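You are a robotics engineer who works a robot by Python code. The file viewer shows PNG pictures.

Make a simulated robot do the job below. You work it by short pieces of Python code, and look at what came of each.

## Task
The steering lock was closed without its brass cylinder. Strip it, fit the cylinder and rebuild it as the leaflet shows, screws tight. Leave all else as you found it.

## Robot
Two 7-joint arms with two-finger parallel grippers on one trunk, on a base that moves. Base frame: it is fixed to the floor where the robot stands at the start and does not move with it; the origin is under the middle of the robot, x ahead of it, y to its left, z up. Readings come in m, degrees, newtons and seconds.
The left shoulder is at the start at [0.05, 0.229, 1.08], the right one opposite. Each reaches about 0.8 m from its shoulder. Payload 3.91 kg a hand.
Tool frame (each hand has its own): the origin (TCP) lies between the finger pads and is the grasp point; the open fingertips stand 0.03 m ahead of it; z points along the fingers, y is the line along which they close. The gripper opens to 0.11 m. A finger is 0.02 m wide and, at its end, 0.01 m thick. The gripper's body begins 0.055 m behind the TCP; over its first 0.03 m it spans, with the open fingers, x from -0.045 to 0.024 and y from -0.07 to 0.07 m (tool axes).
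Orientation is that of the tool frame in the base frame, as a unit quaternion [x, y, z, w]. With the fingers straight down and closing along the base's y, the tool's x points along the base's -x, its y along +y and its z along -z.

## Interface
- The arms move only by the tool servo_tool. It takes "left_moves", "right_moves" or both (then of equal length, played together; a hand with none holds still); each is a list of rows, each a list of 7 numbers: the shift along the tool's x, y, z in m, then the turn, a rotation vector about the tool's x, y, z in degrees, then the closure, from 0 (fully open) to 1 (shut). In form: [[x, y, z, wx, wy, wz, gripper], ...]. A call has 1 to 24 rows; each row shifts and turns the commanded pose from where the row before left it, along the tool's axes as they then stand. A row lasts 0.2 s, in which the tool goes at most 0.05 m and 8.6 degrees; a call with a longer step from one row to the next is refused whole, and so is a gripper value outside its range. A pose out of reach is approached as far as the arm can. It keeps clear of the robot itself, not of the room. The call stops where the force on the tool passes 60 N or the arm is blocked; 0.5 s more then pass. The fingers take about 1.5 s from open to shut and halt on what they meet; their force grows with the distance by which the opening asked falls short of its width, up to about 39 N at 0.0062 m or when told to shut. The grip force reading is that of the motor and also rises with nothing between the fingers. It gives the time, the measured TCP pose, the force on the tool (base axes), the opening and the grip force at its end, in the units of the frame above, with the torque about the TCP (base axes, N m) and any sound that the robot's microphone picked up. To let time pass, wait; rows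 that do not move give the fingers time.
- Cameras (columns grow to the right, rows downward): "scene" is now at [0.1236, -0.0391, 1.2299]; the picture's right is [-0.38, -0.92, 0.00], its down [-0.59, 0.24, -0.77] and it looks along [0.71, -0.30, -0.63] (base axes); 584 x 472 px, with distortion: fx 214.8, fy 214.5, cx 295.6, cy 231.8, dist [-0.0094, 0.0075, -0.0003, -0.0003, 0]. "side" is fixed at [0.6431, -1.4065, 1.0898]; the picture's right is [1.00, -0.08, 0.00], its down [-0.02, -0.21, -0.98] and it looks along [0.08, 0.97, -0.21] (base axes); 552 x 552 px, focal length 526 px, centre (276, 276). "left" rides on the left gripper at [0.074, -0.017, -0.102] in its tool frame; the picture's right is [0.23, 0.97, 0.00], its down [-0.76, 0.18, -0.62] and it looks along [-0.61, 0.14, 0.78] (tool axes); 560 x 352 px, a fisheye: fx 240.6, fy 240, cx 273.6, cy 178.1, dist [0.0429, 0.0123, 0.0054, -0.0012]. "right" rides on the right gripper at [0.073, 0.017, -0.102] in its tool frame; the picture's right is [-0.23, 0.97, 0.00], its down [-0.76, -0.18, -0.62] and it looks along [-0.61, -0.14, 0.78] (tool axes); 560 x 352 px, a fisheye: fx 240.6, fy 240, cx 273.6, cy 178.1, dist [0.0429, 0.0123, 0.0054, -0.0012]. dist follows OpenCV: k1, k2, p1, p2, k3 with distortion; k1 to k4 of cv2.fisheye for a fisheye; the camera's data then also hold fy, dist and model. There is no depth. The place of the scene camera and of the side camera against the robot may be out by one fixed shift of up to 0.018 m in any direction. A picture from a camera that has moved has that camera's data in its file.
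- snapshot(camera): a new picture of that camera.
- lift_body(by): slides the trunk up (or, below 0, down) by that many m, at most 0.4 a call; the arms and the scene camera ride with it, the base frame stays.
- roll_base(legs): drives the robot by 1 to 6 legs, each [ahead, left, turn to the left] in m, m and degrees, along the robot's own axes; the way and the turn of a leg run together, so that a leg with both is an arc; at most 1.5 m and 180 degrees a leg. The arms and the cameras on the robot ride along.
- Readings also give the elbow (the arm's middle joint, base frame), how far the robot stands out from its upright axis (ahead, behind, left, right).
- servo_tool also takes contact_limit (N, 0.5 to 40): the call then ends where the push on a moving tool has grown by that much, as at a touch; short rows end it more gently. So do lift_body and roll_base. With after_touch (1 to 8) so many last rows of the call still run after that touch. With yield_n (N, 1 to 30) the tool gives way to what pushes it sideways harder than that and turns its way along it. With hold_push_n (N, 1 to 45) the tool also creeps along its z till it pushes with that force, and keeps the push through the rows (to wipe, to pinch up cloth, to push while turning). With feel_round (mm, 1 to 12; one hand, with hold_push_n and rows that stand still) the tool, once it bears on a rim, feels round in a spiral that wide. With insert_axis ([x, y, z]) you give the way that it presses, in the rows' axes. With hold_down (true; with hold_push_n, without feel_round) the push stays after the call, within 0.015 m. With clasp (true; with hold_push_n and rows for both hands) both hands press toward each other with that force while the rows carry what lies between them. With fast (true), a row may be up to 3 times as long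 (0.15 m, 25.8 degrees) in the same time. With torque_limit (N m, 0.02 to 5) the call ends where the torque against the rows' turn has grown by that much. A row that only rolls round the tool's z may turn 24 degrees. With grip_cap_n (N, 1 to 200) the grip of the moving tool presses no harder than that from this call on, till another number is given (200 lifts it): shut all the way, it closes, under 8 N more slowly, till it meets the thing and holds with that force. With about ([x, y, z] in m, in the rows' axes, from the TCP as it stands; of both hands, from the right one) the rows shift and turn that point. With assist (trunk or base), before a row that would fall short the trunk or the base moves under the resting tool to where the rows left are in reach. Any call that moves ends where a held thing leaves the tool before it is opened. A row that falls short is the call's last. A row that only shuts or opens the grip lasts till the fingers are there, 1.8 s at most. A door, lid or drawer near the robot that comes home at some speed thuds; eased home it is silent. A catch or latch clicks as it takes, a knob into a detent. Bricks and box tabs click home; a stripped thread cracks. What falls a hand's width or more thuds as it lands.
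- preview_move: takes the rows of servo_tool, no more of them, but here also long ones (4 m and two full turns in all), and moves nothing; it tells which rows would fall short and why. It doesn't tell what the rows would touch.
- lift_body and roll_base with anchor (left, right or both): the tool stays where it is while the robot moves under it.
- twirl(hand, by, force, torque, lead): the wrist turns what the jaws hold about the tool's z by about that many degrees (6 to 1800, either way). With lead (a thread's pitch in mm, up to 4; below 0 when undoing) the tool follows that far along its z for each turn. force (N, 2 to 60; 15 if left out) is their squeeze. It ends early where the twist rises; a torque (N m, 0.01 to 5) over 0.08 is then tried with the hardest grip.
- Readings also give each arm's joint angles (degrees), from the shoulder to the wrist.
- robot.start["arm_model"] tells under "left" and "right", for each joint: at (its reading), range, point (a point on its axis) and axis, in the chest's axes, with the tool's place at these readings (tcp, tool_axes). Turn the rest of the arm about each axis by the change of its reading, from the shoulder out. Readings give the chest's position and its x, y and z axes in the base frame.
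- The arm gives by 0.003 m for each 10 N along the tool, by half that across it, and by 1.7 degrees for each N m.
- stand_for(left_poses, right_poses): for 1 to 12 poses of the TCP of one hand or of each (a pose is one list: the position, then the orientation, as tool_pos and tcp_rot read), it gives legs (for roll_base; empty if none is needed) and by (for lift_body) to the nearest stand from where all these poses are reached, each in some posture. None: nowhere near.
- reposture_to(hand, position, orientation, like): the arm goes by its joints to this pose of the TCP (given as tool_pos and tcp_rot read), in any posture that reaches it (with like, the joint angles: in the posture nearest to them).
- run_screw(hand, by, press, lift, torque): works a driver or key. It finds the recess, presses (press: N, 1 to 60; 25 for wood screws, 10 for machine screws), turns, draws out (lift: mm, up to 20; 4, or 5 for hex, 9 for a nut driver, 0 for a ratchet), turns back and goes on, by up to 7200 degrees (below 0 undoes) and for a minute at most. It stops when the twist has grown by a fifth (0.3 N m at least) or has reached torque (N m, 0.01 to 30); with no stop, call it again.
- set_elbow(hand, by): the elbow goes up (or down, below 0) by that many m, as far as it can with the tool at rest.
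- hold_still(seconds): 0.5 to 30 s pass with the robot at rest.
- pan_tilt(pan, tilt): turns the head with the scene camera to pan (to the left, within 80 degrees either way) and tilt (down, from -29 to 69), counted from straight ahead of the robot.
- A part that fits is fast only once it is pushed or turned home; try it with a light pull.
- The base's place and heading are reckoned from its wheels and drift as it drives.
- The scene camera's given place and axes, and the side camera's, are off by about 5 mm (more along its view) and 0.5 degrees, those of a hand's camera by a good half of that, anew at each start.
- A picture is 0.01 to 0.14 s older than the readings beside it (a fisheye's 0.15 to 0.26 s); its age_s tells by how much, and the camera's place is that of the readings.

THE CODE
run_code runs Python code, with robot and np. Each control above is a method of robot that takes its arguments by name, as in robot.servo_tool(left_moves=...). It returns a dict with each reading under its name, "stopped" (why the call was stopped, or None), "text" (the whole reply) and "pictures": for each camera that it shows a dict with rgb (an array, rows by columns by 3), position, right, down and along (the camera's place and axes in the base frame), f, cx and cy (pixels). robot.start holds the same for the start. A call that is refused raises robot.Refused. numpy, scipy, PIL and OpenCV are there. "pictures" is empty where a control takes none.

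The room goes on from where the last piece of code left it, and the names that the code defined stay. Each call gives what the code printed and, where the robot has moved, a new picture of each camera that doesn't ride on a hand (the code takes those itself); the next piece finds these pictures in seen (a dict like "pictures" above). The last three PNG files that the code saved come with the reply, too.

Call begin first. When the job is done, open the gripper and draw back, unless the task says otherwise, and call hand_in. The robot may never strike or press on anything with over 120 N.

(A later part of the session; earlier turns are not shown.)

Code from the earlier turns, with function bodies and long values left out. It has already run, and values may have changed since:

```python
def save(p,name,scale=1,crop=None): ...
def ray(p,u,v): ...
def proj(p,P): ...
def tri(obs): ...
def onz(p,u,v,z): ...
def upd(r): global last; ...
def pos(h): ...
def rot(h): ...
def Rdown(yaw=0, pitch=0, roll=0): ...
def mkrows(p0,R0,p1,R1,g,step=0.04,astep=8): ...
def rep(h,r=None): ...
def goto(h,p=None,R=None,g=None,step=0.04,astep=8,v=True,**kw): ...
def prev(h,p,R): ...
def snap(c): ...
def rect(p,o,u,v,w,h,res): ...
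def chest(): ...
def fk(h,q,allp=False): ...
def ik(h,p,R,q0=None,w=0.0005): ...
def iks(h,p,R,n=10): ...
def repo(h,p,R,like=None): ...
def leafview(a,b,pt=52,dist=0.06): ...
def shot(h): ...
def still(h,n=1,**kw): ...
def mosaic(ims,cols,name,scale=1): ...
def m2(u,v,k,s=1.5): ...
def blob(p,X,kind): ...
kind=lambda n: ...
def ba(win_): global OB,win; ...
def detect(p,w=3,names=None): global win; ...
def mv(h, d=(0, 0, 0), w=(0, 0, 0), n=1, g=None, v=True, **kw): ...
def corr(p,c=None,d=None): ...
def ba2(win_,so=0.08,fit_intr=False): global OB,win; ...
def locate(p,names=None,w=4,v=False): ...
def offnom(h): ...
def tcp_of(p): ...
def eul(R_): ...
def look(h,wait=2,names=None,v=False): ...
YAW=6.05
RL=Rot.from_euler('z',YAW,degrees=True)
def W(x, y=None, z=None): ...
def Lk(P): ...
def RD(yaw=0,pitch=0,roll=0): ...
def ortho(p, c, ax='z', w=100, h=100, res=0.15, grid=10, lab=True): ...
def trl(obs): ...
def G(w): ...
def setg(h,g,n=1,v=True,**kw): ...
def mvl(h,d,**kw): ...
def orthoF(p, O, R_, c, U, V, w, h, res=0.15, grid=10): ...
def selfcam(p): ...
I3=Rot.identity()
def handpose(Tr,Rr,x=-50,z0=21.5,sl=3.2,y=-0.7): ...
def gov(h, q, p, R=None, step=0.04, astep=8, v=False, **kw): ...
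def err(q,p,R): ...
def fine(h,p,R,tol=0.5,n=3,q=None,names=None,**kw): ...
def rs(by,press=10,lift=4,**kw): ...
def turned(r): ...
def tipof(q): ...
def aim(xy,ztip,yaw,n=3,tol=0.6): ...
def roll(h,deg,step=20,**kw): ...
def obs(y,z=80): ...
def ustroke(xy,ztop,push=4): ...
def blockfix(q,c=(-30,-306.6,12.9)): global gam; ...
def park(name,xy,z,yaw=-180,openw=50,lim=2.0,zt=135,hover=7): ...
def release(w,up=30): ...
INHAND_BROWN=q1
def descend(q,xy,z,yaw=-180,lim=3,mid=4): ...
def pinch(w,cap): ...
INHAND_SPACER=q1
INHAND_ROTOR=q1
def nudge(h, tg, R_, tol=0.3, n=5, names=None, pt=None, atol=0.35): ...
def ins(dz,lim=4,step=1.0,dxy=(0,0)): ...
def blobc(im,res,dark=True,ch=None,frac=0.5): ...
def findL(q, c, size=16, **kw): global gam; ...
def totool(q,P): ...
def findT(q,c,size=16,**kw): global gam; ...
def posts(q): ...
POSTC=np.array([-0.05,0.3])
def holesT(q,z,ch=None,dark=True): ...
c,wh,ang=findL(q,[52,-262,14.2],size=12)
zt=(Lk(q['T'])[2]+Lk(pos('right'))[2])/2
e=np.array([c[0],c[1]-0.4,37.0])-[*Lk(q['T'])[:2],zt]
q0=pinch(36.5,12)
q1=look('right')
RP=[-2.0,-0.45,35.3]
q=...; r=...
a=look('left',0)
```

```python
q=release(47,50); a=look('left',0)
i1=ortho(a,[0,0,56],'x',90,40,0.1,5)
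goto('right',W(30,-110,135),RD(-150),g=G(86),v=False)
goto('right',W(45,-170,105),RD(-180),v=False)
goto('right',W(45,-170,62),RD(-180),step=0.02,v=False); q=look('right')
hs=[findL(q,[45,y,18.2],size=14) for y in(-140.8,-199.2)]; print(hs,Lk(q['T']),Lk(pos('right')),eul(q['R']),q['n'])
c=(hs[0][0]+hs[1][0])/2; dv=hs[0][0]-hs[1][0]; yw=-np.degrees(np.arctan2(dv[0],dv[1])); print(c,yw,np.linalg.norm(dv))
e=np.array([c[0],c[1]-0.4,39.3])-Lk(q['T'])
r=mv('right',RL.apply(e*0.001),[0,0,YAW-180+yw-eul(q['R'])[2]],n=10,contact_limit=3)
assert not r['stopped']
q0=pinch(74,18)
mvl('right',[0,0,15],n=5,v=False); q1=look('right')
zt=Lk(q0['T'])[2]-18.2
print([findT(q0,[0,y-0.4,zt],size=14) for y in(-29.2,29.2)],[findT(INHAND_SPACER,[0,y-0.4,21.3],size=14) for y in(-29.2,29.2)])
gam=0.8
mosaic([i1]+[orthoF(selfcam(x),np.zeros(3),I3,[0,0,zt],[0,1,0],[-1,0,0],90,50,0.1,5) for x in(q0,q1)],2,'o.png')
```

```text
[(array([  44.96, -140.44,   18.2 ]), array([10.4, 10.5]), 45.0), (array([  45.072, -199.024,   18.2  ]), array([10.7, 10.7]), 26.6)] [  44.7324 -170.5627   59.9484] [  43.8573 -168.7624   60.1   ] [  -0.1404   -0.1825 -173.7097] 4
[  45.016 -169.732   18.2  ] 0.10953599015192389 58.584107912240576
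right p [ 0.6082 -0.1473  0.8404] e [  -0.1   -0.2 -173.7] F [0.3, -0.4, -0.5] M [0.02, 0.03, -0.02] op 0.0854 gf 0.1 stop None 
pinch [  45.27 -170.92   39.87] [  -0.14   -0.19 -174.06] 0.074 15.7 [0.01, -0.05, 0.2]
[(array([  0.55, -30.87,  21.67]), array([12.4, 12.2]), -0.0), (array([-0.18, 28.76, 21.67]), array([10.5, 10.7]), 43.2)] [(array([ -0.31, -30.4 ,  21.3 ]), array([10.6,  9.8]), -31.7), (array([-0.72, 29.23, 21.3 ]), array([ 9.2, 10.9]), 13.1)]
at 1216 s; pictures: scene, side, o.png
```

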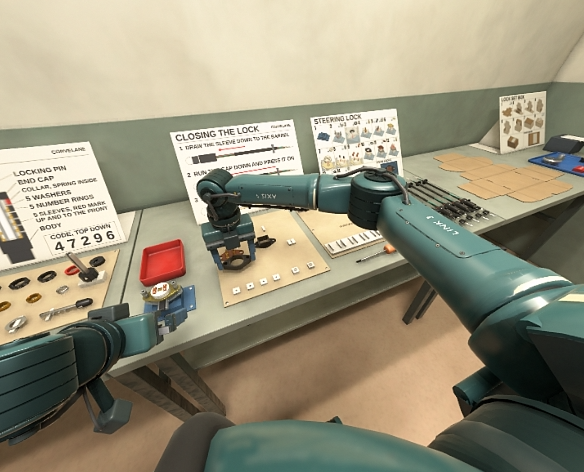

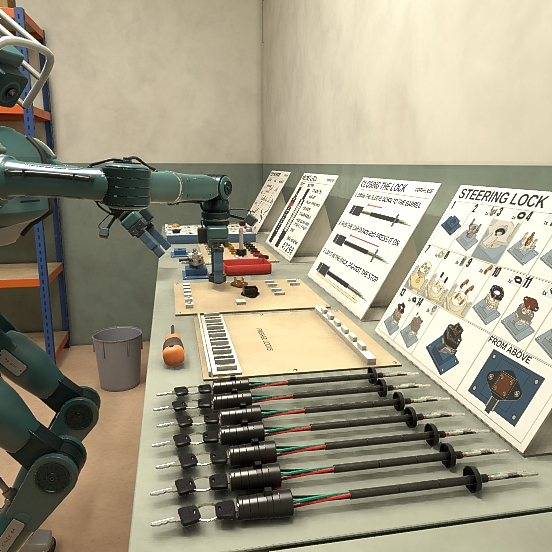

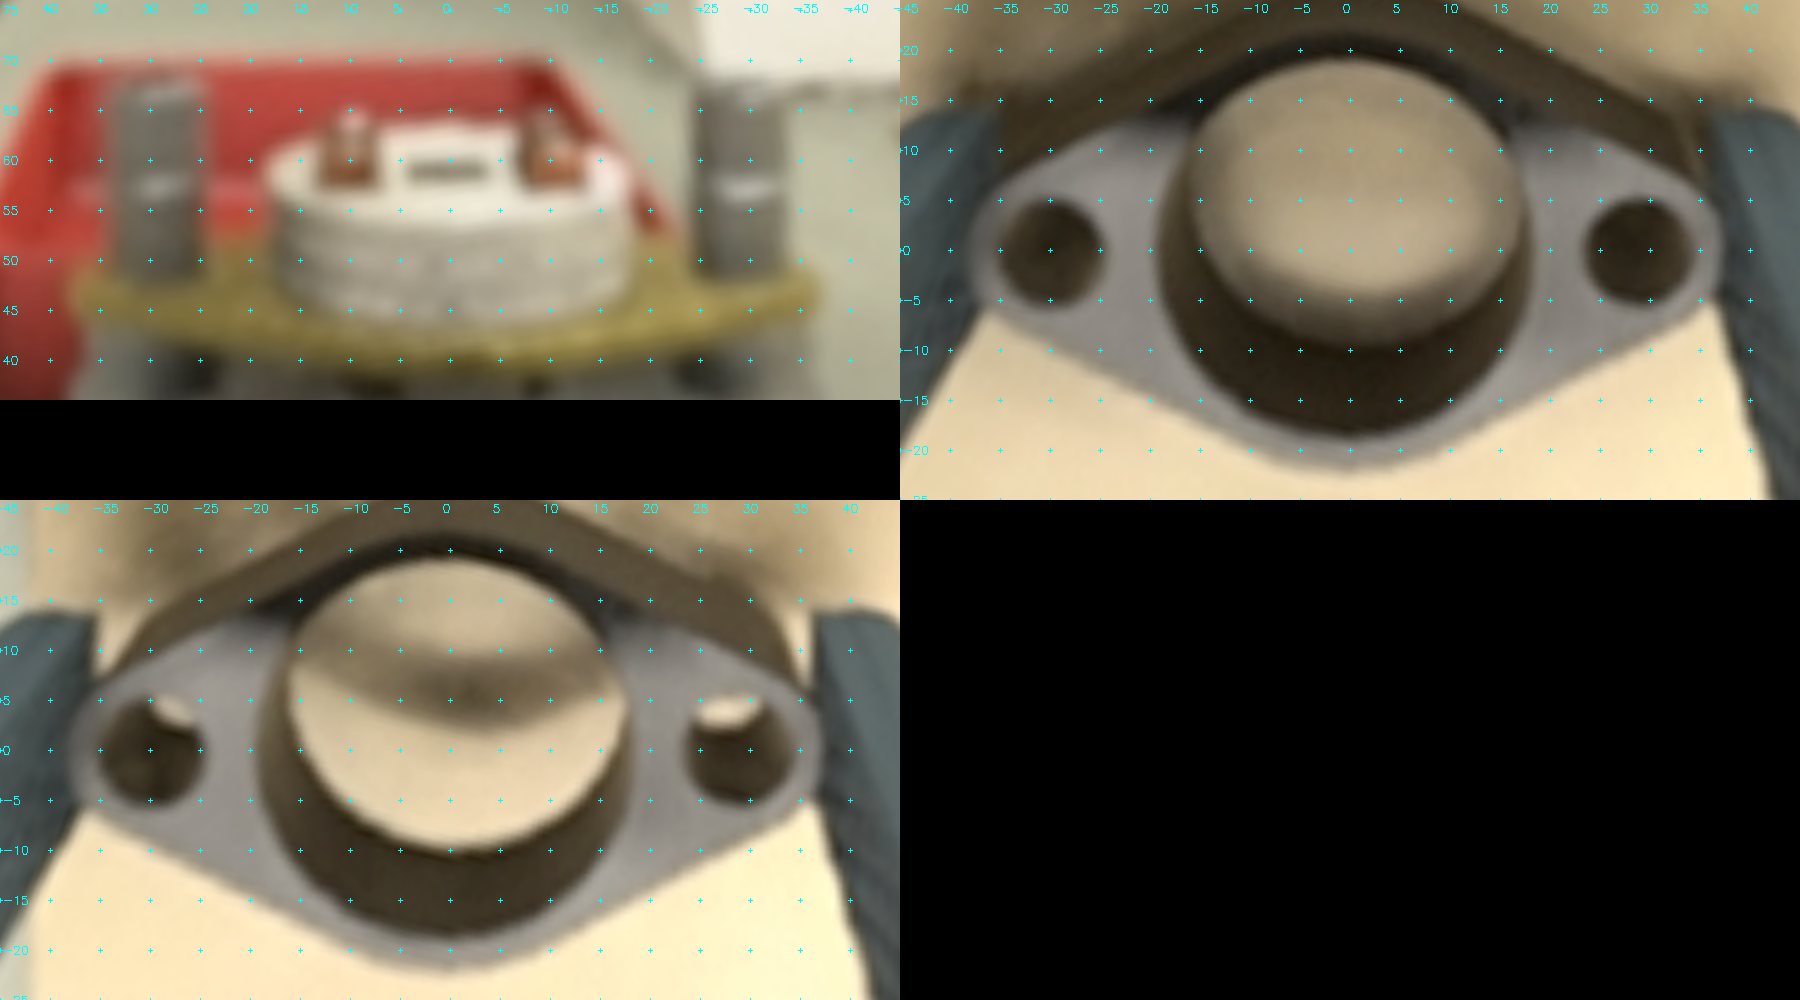

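```python
mvl('right',[0,0,85],n=5,v=False)
goto('right',W(0,0,140),RD(-180.3),step=0.025,astep=5,v=False)
p1=look('right'); 
goto('right',W(0,0,114),RD(-180.3),step=0.015,v=False)
SP=[0.0,-0.5,36.6]
q=nudge('right',[*POSTC,71.5],RD(-180.3),pt=SP,tol=0.22,atol=0.3)
r,q=ins(-8,lim=2.2,step=0.6)
if not r['stopped']: r,q=ins(-19,lim=2.5,step=0.8)
a=look('left',0)
mosaic([ortho(a,[0,0,58],'x',90,44,0.09,5),ortho(q,[0,0,63],'z',90,50,0.09,5)],1,'o.png')
```

```text
nudge err [0.05 0.45 0.34] [-0.29 -0.22  0.22] it 5 n 4
ins [ -0.19   0.02 100.59] [0.29 0.21] -174.1 F [-0.1  0.1 -0.2]   []
ins [-0.01  0.1  84.89] [0.23 0.3 ] -174.09 F [ 0.1 -0.2  0.4] STOP  []
at 1237 s; pictures: scene, side, o.png
```

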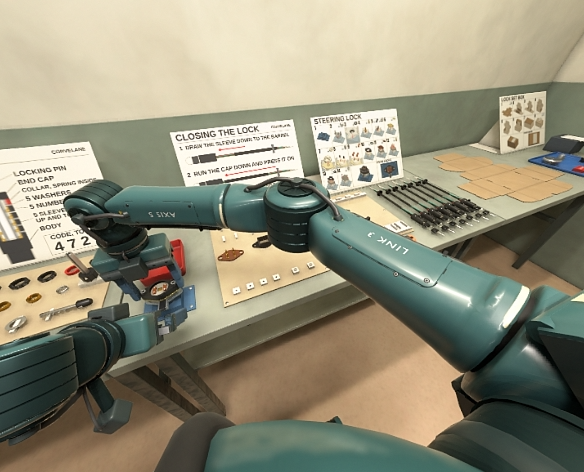

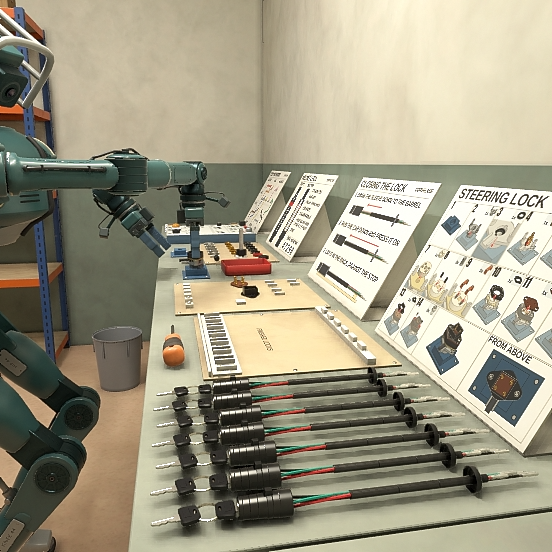

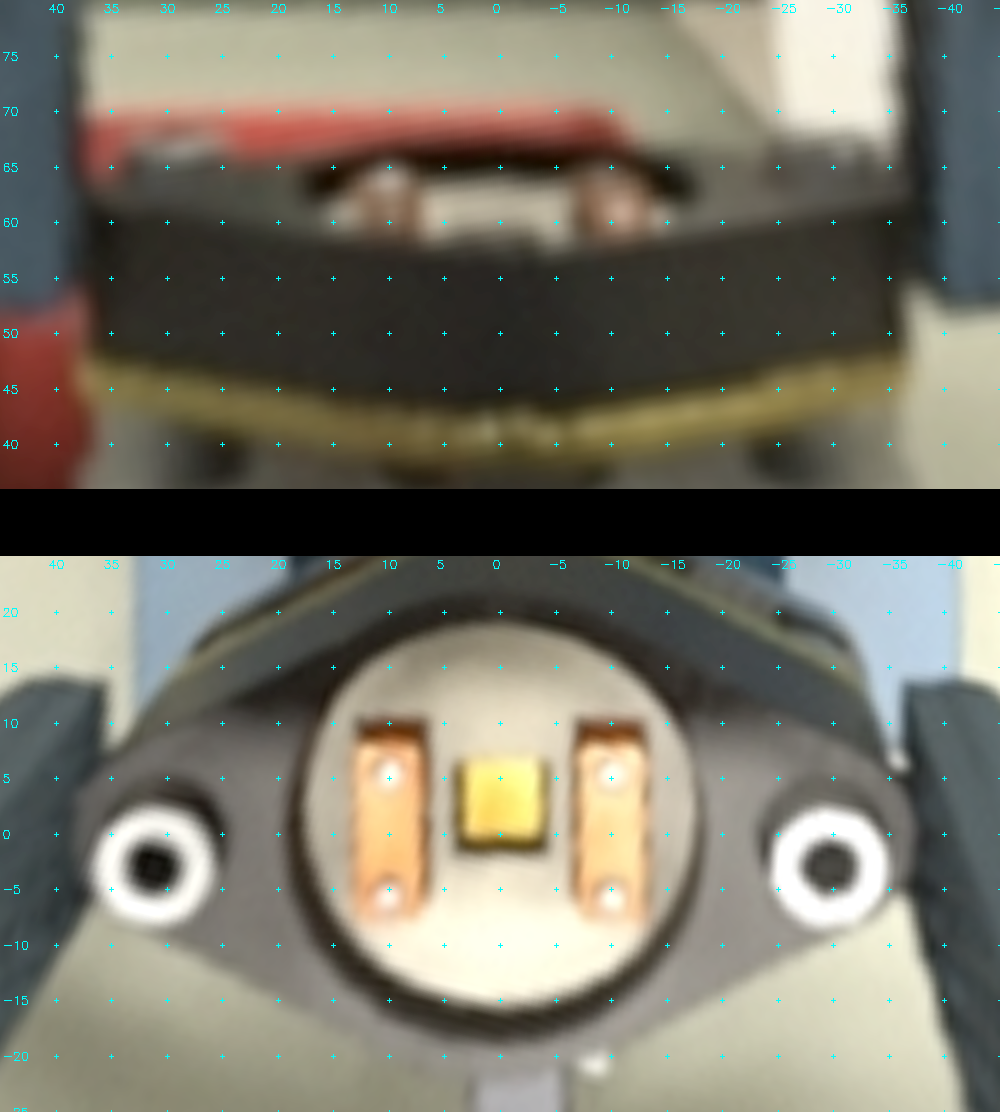

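```python
q=release(86,50)
goto('right',W(70,-120,135),RD(-180),v=False)
goto('right',W(100,-158.5,100),RD(-180),v=False)
goto('right',W(100,-158.5,55),RD(-180),step=0.02,v=False); q=look('right')
gam=1
save(ortho(q,[100,-158,7.3],'z',90,56,0.08,5),'o.png'); print(Lk(q['T']),Lk(pos('right')),eul(q['R']),q['n'])
```

```text
[ 100.3645 -158.787    54.8034] [  99.291  -157.1401   55.1   ] [  -0.2773    0.5358 -174.1843] 0
at 1244 s; pictures: scene, side, o.png
```

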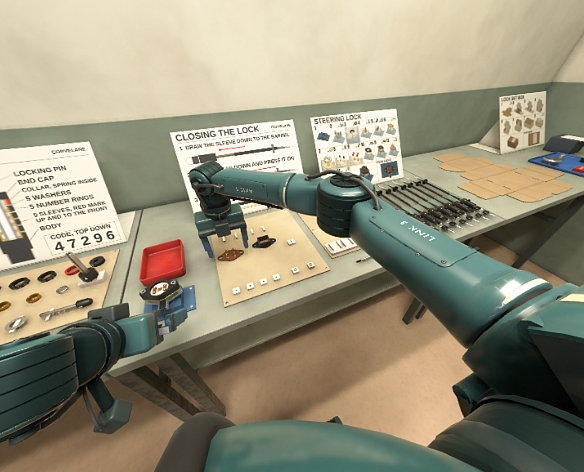

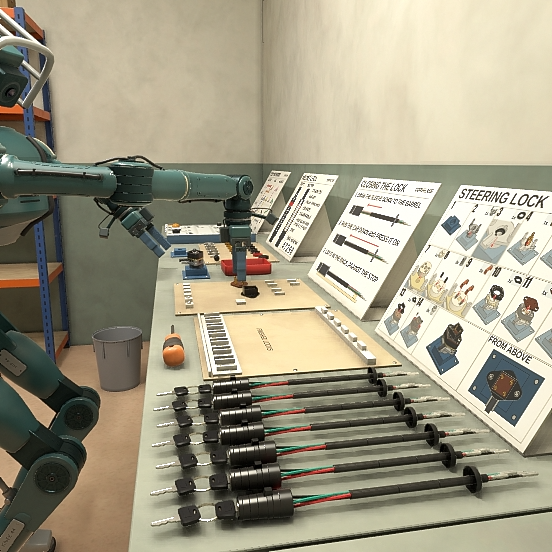

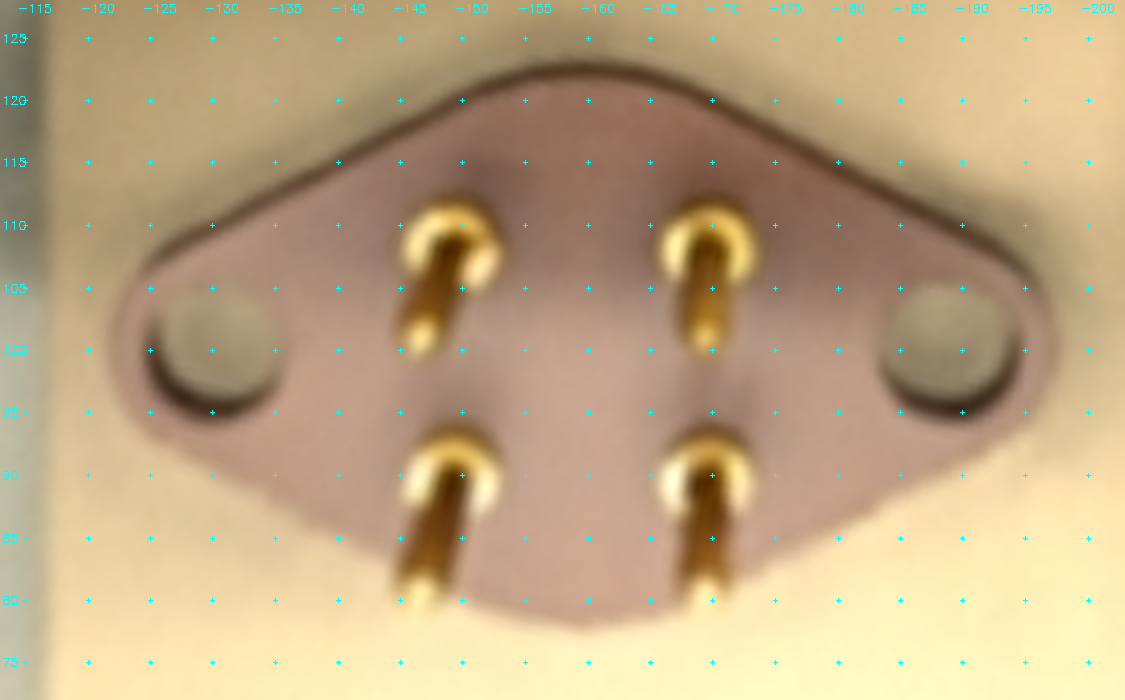

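```python
setg('right',G(82),v=False)
e=np.array([99.8,-160.0,40])-Lk(q['T'])
w=np.degrees((RD(-180.1)*q['R'].inv()).as_rotvec())
r=mv('right',RL.apply(e*0.001),w,n=8,contact_limit=3); assert not r['stopped']
r,q=ins(-8,lim=1.8,step=0.5); print(Lk(pos('right')))
i1=orthoF(selfcam(q),np.zeros(3),I3,[0,0,27.4],[0,1,0],[-1,0,0],90,50,0.1,5)
q0=pinch(74,20)
mvl('right',[0,0,12],n=6,v=False); q1=look('right'); rep('right')
mosaic([i1]+[orthoF(selfcam(x),np.zeros(3),I3,[0,0,27.4],[0,1,0],[-1,0,0],90,50,0.1,5) for x in(q0,q1,INHAND_BROWN)],2,'o.png')
```

```text
right p [ 0.6591 -0.1321  0.8409] e [  -0.    -0.1 -174. ] F [-0.6, 0.0, -0.5] M [-0.02, -0.02, 0.04] op 0.0817 gf 0.1 stop None 
ins [  99.29 -162.11   34.9 ] [-0.03 -0.16] -174.02 F [ 0.   0.1 -0.1] STOP  []
[  99.5399 -160.485    35.3   ]
pinch [  99.69 -161.91   34.91] [   0.04   -0.25 -173.59] 0.0737 18.9 [-0.32, 0.02, 0.09]
right p [ 0.6595 -0.1311  0.8468] e [  -0.    -0.2 -173.7] F [0.4, 0.2, 0.2] M [0.03, 0.0, 0.0] op 0.0737 gf 19.1 stop None
at 1255 s; pictures: scene, side, o.png
```

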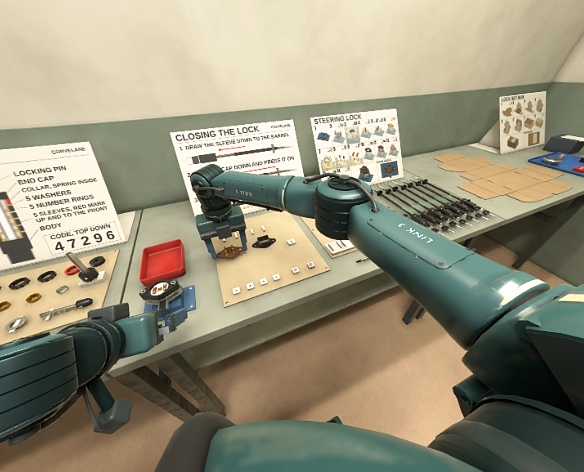

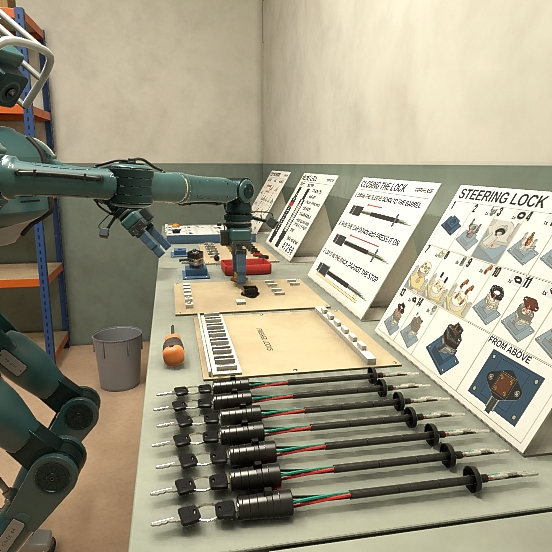

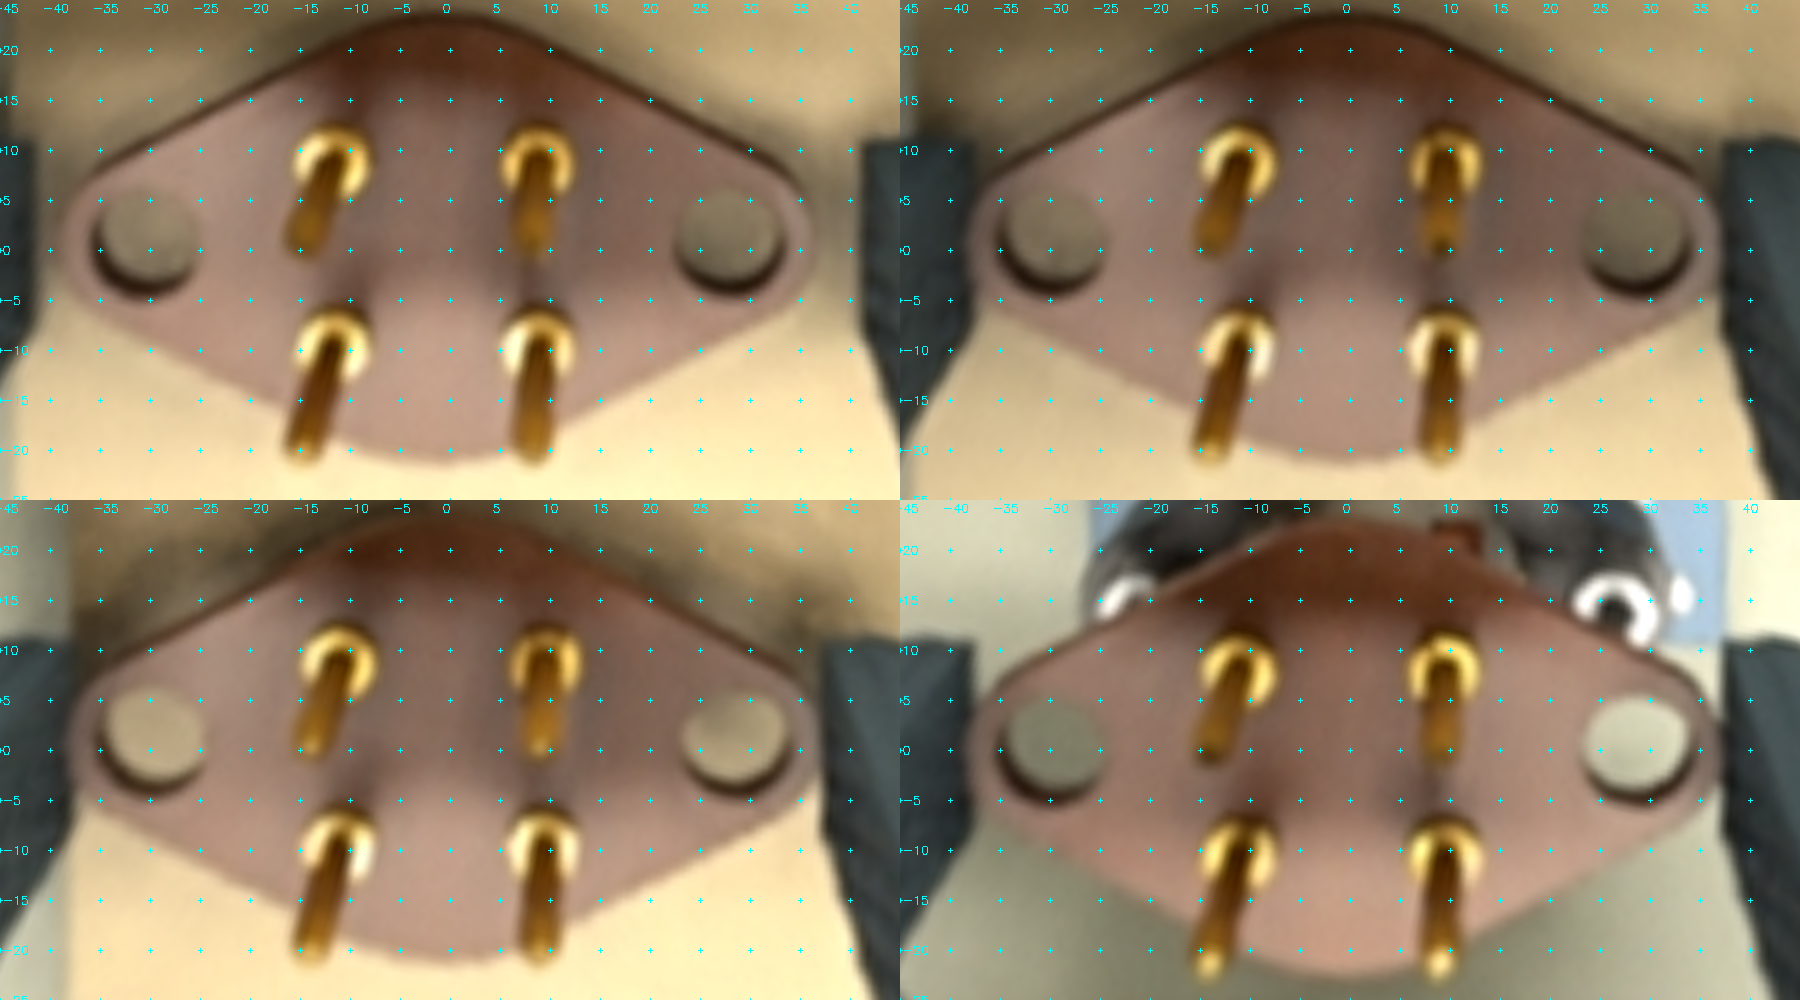

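```python
mvl('right',[0,0,88],n=6,v=False)
goto('right',W(0,0,135),RD(-180.3),step=0.02,astep=5,v=False)
goto('right',W(-0.8,0,108),RD(-180.3),step=0.012,v=False)
BP=[0.75,-0.5,31.6]
q=nudge('right',[*POSTC,71.5],RD(-180.3),pt=BP,tol=0.22,atol=0.3)
r,q=ins(-10,lim=2.5,step=0.5)
a=look('left',0); gam=0.75
mosaic([ortho(a,[0,0,66],'x',90,50,0.09,5),ortho(q,[0,0,67.5],'z',90,50,0.09,5)],1,'o.png')
```

```text
nudge err [-0.09  0.37 -0.46] [-0.1   0.17  0.08] it 5 n 4
ins [-0.2  -0.32 95.44] [-0.07 -0.12] -174.28 F [ 0.1  0.1 -0. ] STOP  []
at 1273 s; pictures: scene, side, o.png
```

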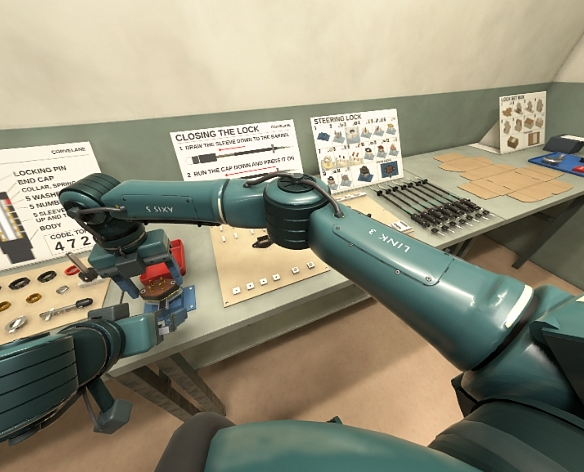

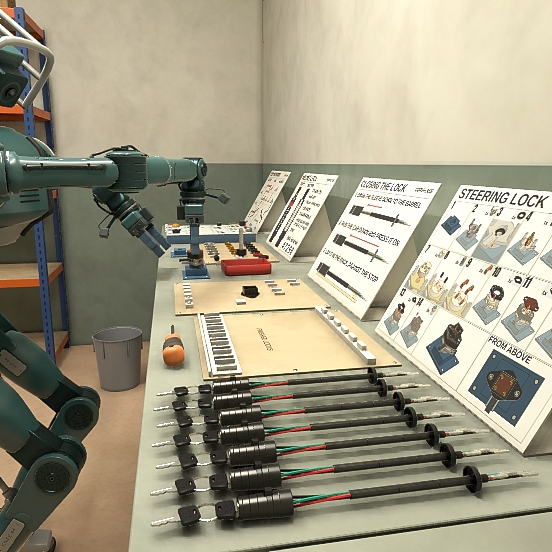

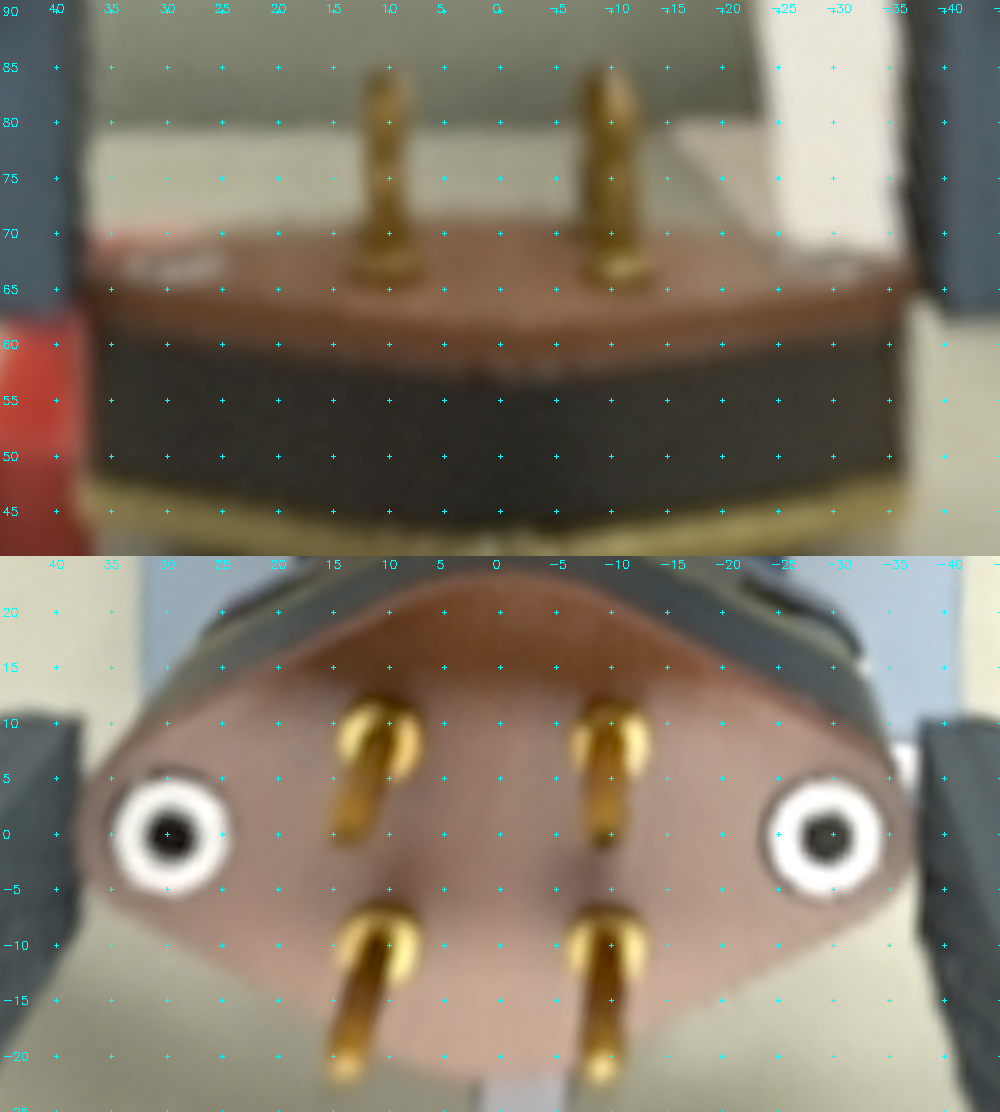

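```python
q=release(86,45); pp=posts(q); print(pp); a=look('left',0); i1=ortho(a,[0,0,66],'x',90,50,0.1,5)
goto('right',W(80,-200,135),RD(-180),g=G(46),v=False)
goto('right',W(112,-262,105),RD(-180),v=False)
goto('right',W(112,-262,68),RD(-180),step=0.02,v=False); q=look('right')
gam=1
mosaic([i1,ortho(q,[112,-262,5.7],'z',90,56,0.1,5)],2,'o.png'); print(Lk(q['T']),Lk(pos('right')),eul(q['R']),q['n'])
```

```text
[array([-0.26, 29.4 , 67.5 ]), array([ -0.2 , -29.16,  67.5 ])]
[ 111.9619 -261.2443   69.2031] [ 112.5742 -261.4209   69.2   ] [  -0.1434   -0.2025 -173.7328] 0
at 1280 s; pictures: scene, side, o.png
```

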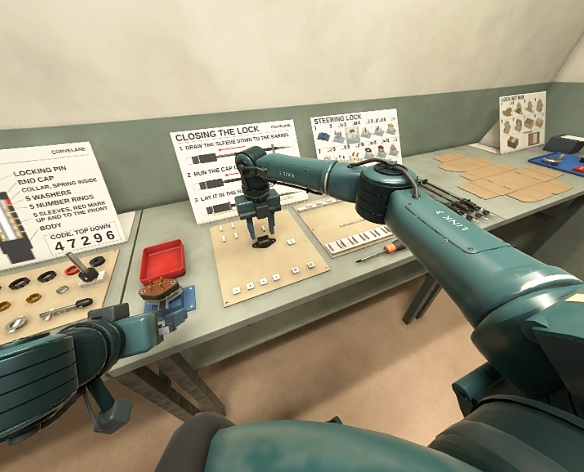

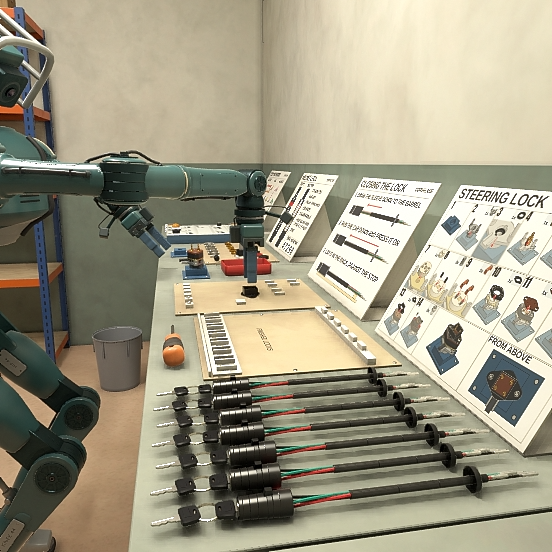

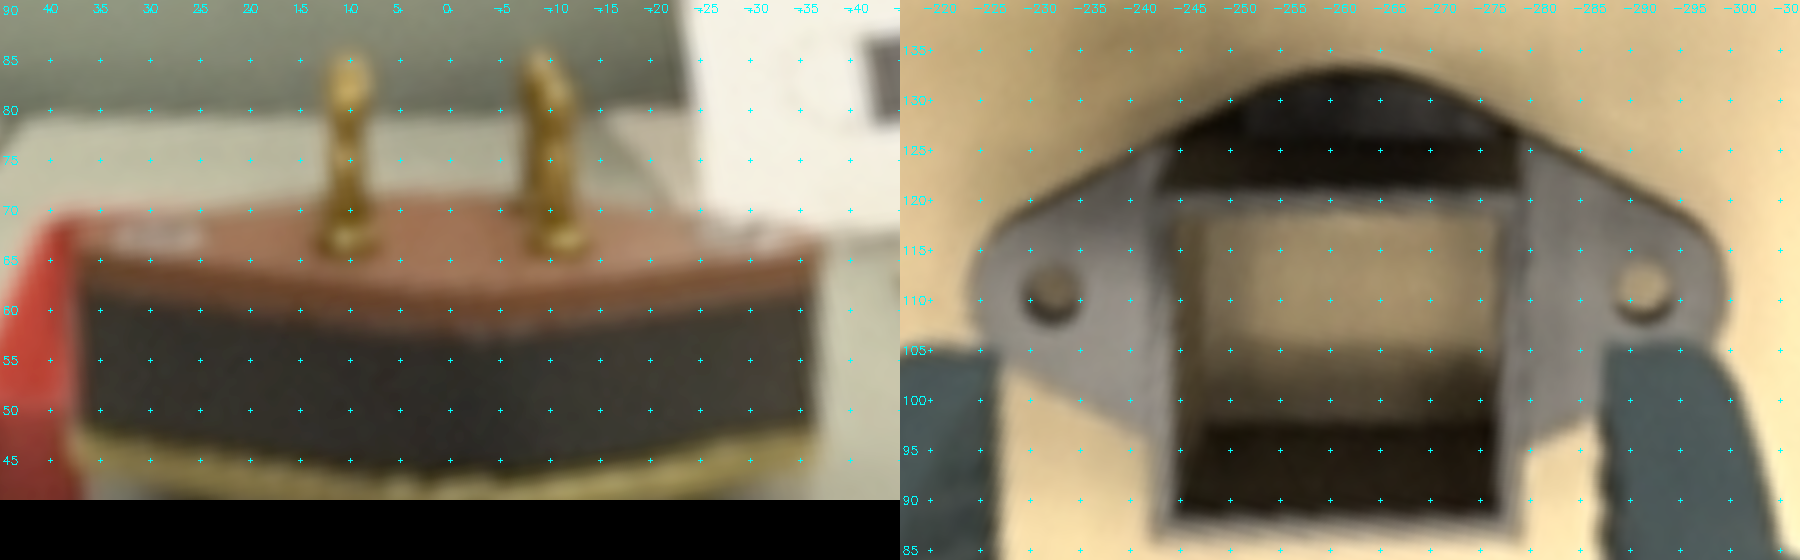

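```python
e=np.array([111.0,-262.2,42])-Lk(q['T'])
w=np.degrees((RD(-180)*q['R'].inv()).as_rotvec())
r=mv('right',RL.apply(e*0.001),w,n=10,contact_limit=3); assert not r['stopped']
q0=pinch(33,15); print(Lk(pos('right')))
mvl('right',[0,0,90],n=8,v=False)
goto('right',W(0,0,140),RD(-180),step=0.025,astep=5,v=False)
q1=fine('right',W(0,0,130),RD(-180),tol=1,n=2); a=look('left',0); print(Lk(q1['T']))
gam=0.7
mosaic([orthoF(selfcam(q0),np.zeros(3),I3,[0,0,36],[0,1,0],[-1,0,0],90,56,0.1,5),orthoF(selfcam(q0),np.zeros(3),I3,[0,0,22],[0,1,0],[-1,0,0],90,56,0.1,5),ortho(a,[0,0,88],'x',90,50,0.1,5),orthoF(selfcam(q1),np.zeros(3),I3,[0,0,22],[0,1,0],[-1,0,0],90,56,0.1,5)],2,'o.png')
```

```text
right p [ 0.6822 -0.2324  0.8415] e [   0.1    0.1 -174.2] F [-1.1, 0.2, 0.6] M [0.02, -0.03, -0.01] op 0.0461 gf 0.0 stop None 
pinch [ 111.04 -262.35   43.59] [   0.03    0.08 -174.17] 0.0328 14.4 [-0.09, -0.12, -0.12]
[ 110.7948 -261.1318   41.3   ]
right fine err [ 0.65 -0.45 -0.02] [0.06 0.11 0.12] n 5 it 1
[  0.6533  -0.453  129.9752]
at 1292 s; pictures: scene, side, o.png
```

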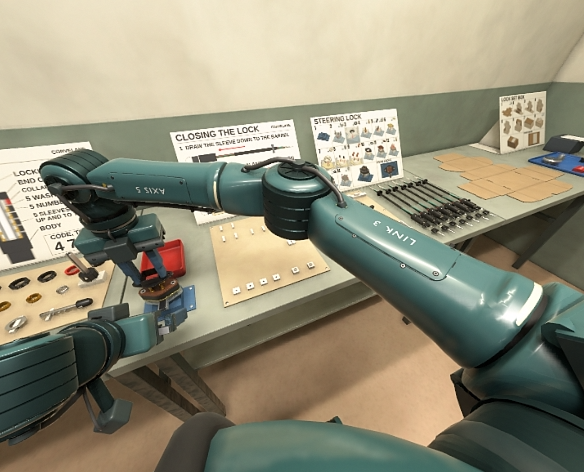

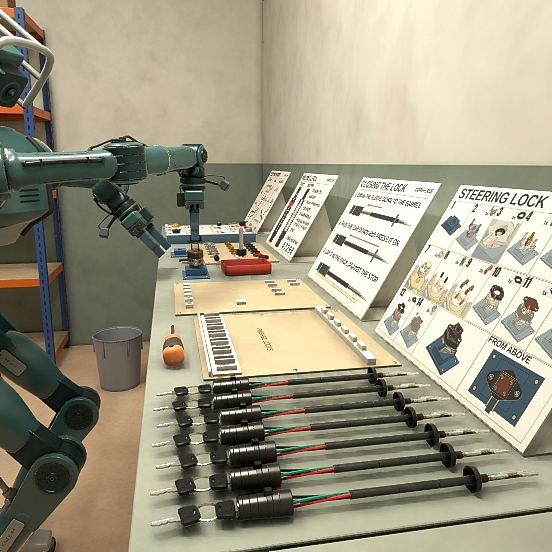

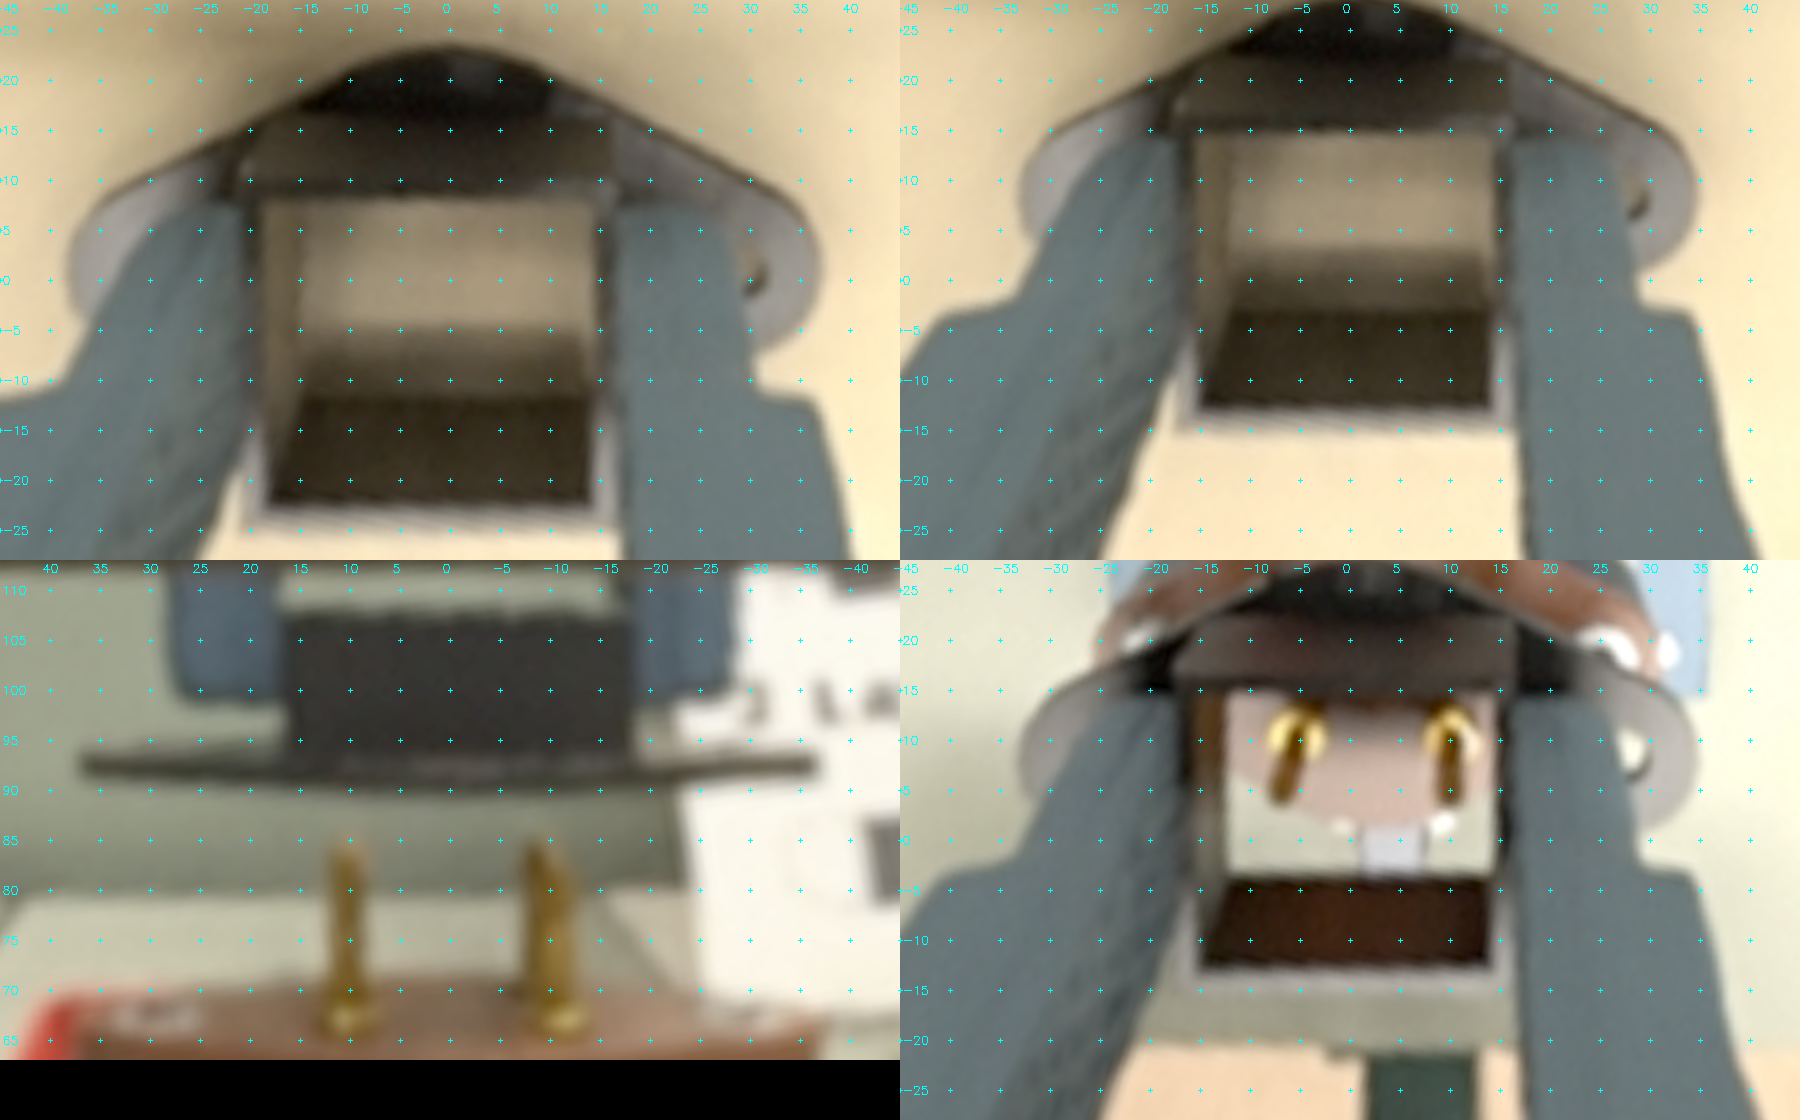

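```python
import inspect
l=look('left'); q=look('right')
print(Lk(q['T']),eul(q['R']),q['n'],l['n'])
mosaic([l,q],1,'a.png',2)
```

```text
[  0.4977  -0.3305 130.1788] [  -0.0645   -0.1283 -173.8192] 5 5
at 1293 s; pictures: scene, side, a.png
```

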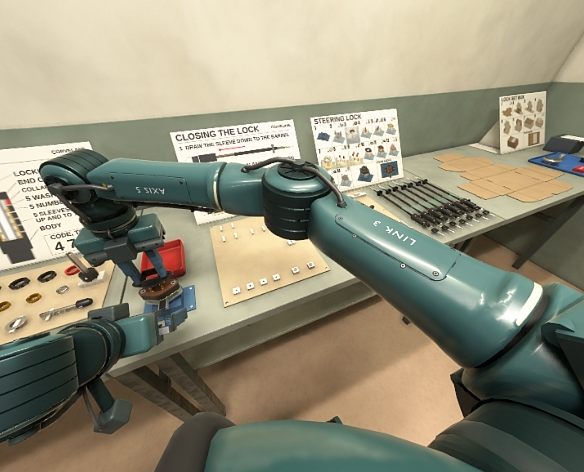

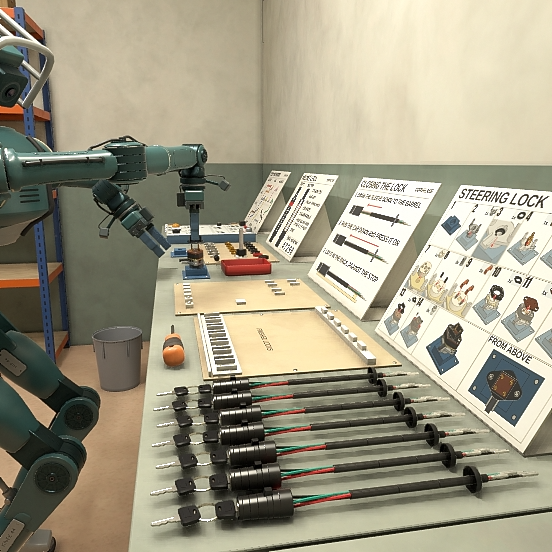

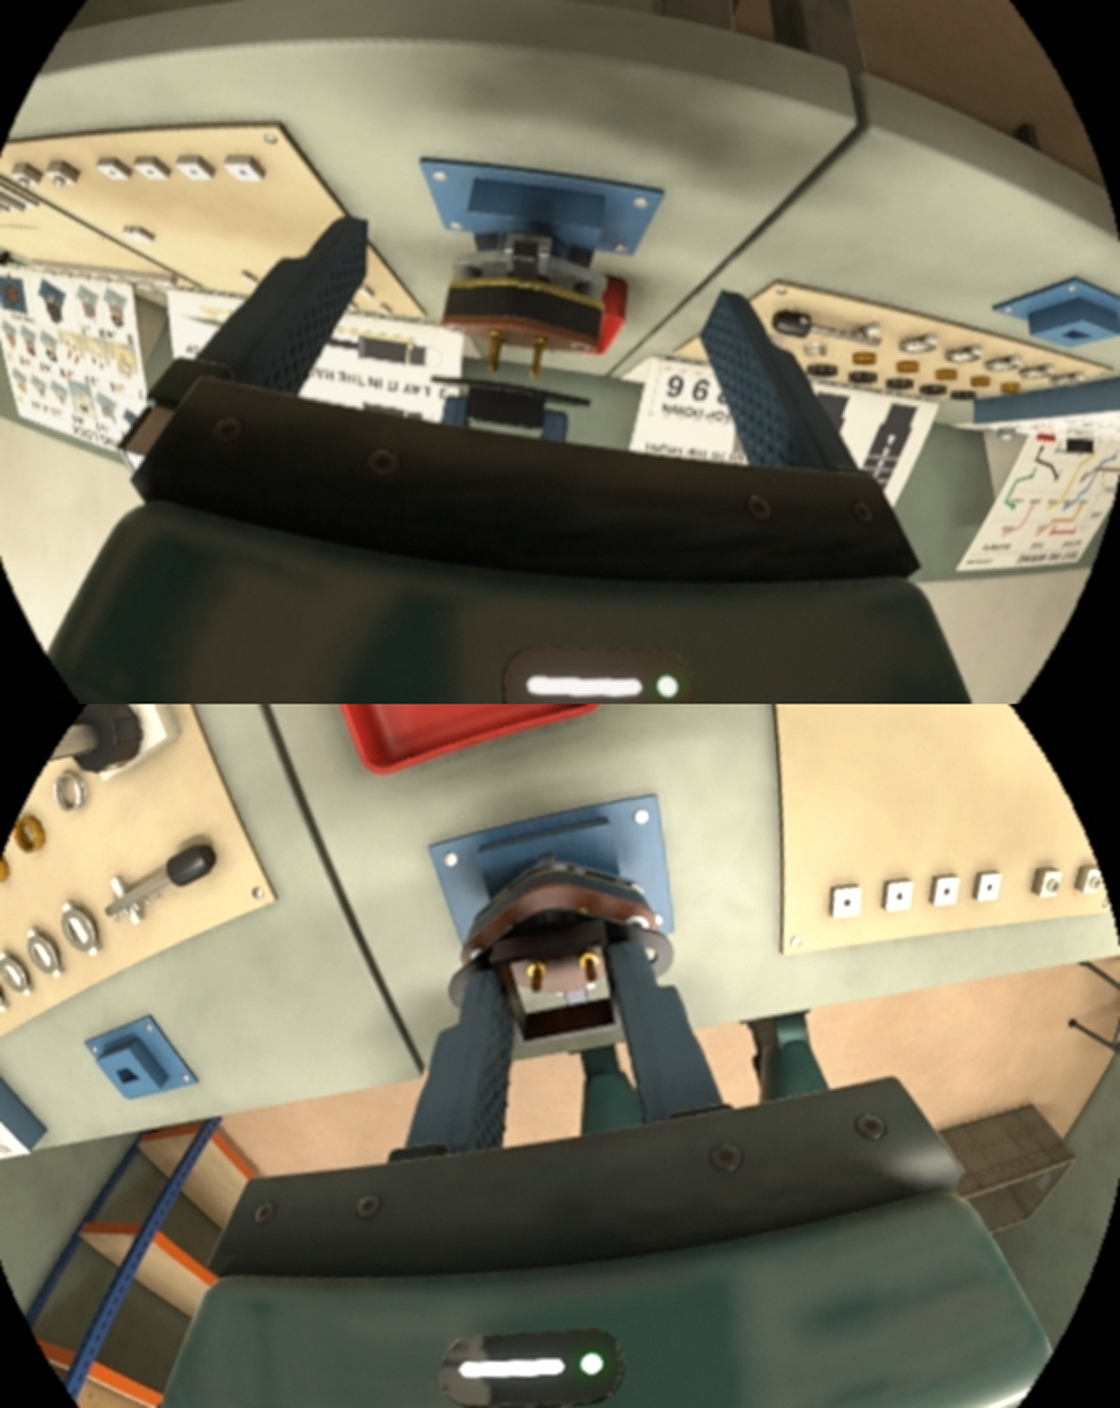

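```python
CVP=[0.8,-0.5,38.5]
q=nudge('right',[-0.15,0.2,88],RD(-180.1),pt=CVP)
l=look('left')
gam=0.6
s=selfcam(q)
a=orthoF(s,np.zeros(3),I3,[0,0,36.5],[0,1,0],[-1,0,0],90,60,0.1,5)
b=ortho(l,[0,0,78],'x',90,50,0.1,5)
gam=1
print(Lk(q['T']),Lk(q['T']+q['R'].apply(np.array(CVP)*0.001)))
mosaic([a,b],1,'a.png',1.3)
```

```text
nudge err [ 0.33 -0.19  0.11] [0.12 0.31 0.25] it 5 n 5
[ -0.4072  -0.5693 126.6113] [ 0.1835  0.0109 88.1086]
at 1301 s; pictures: scene, side, a.png
```

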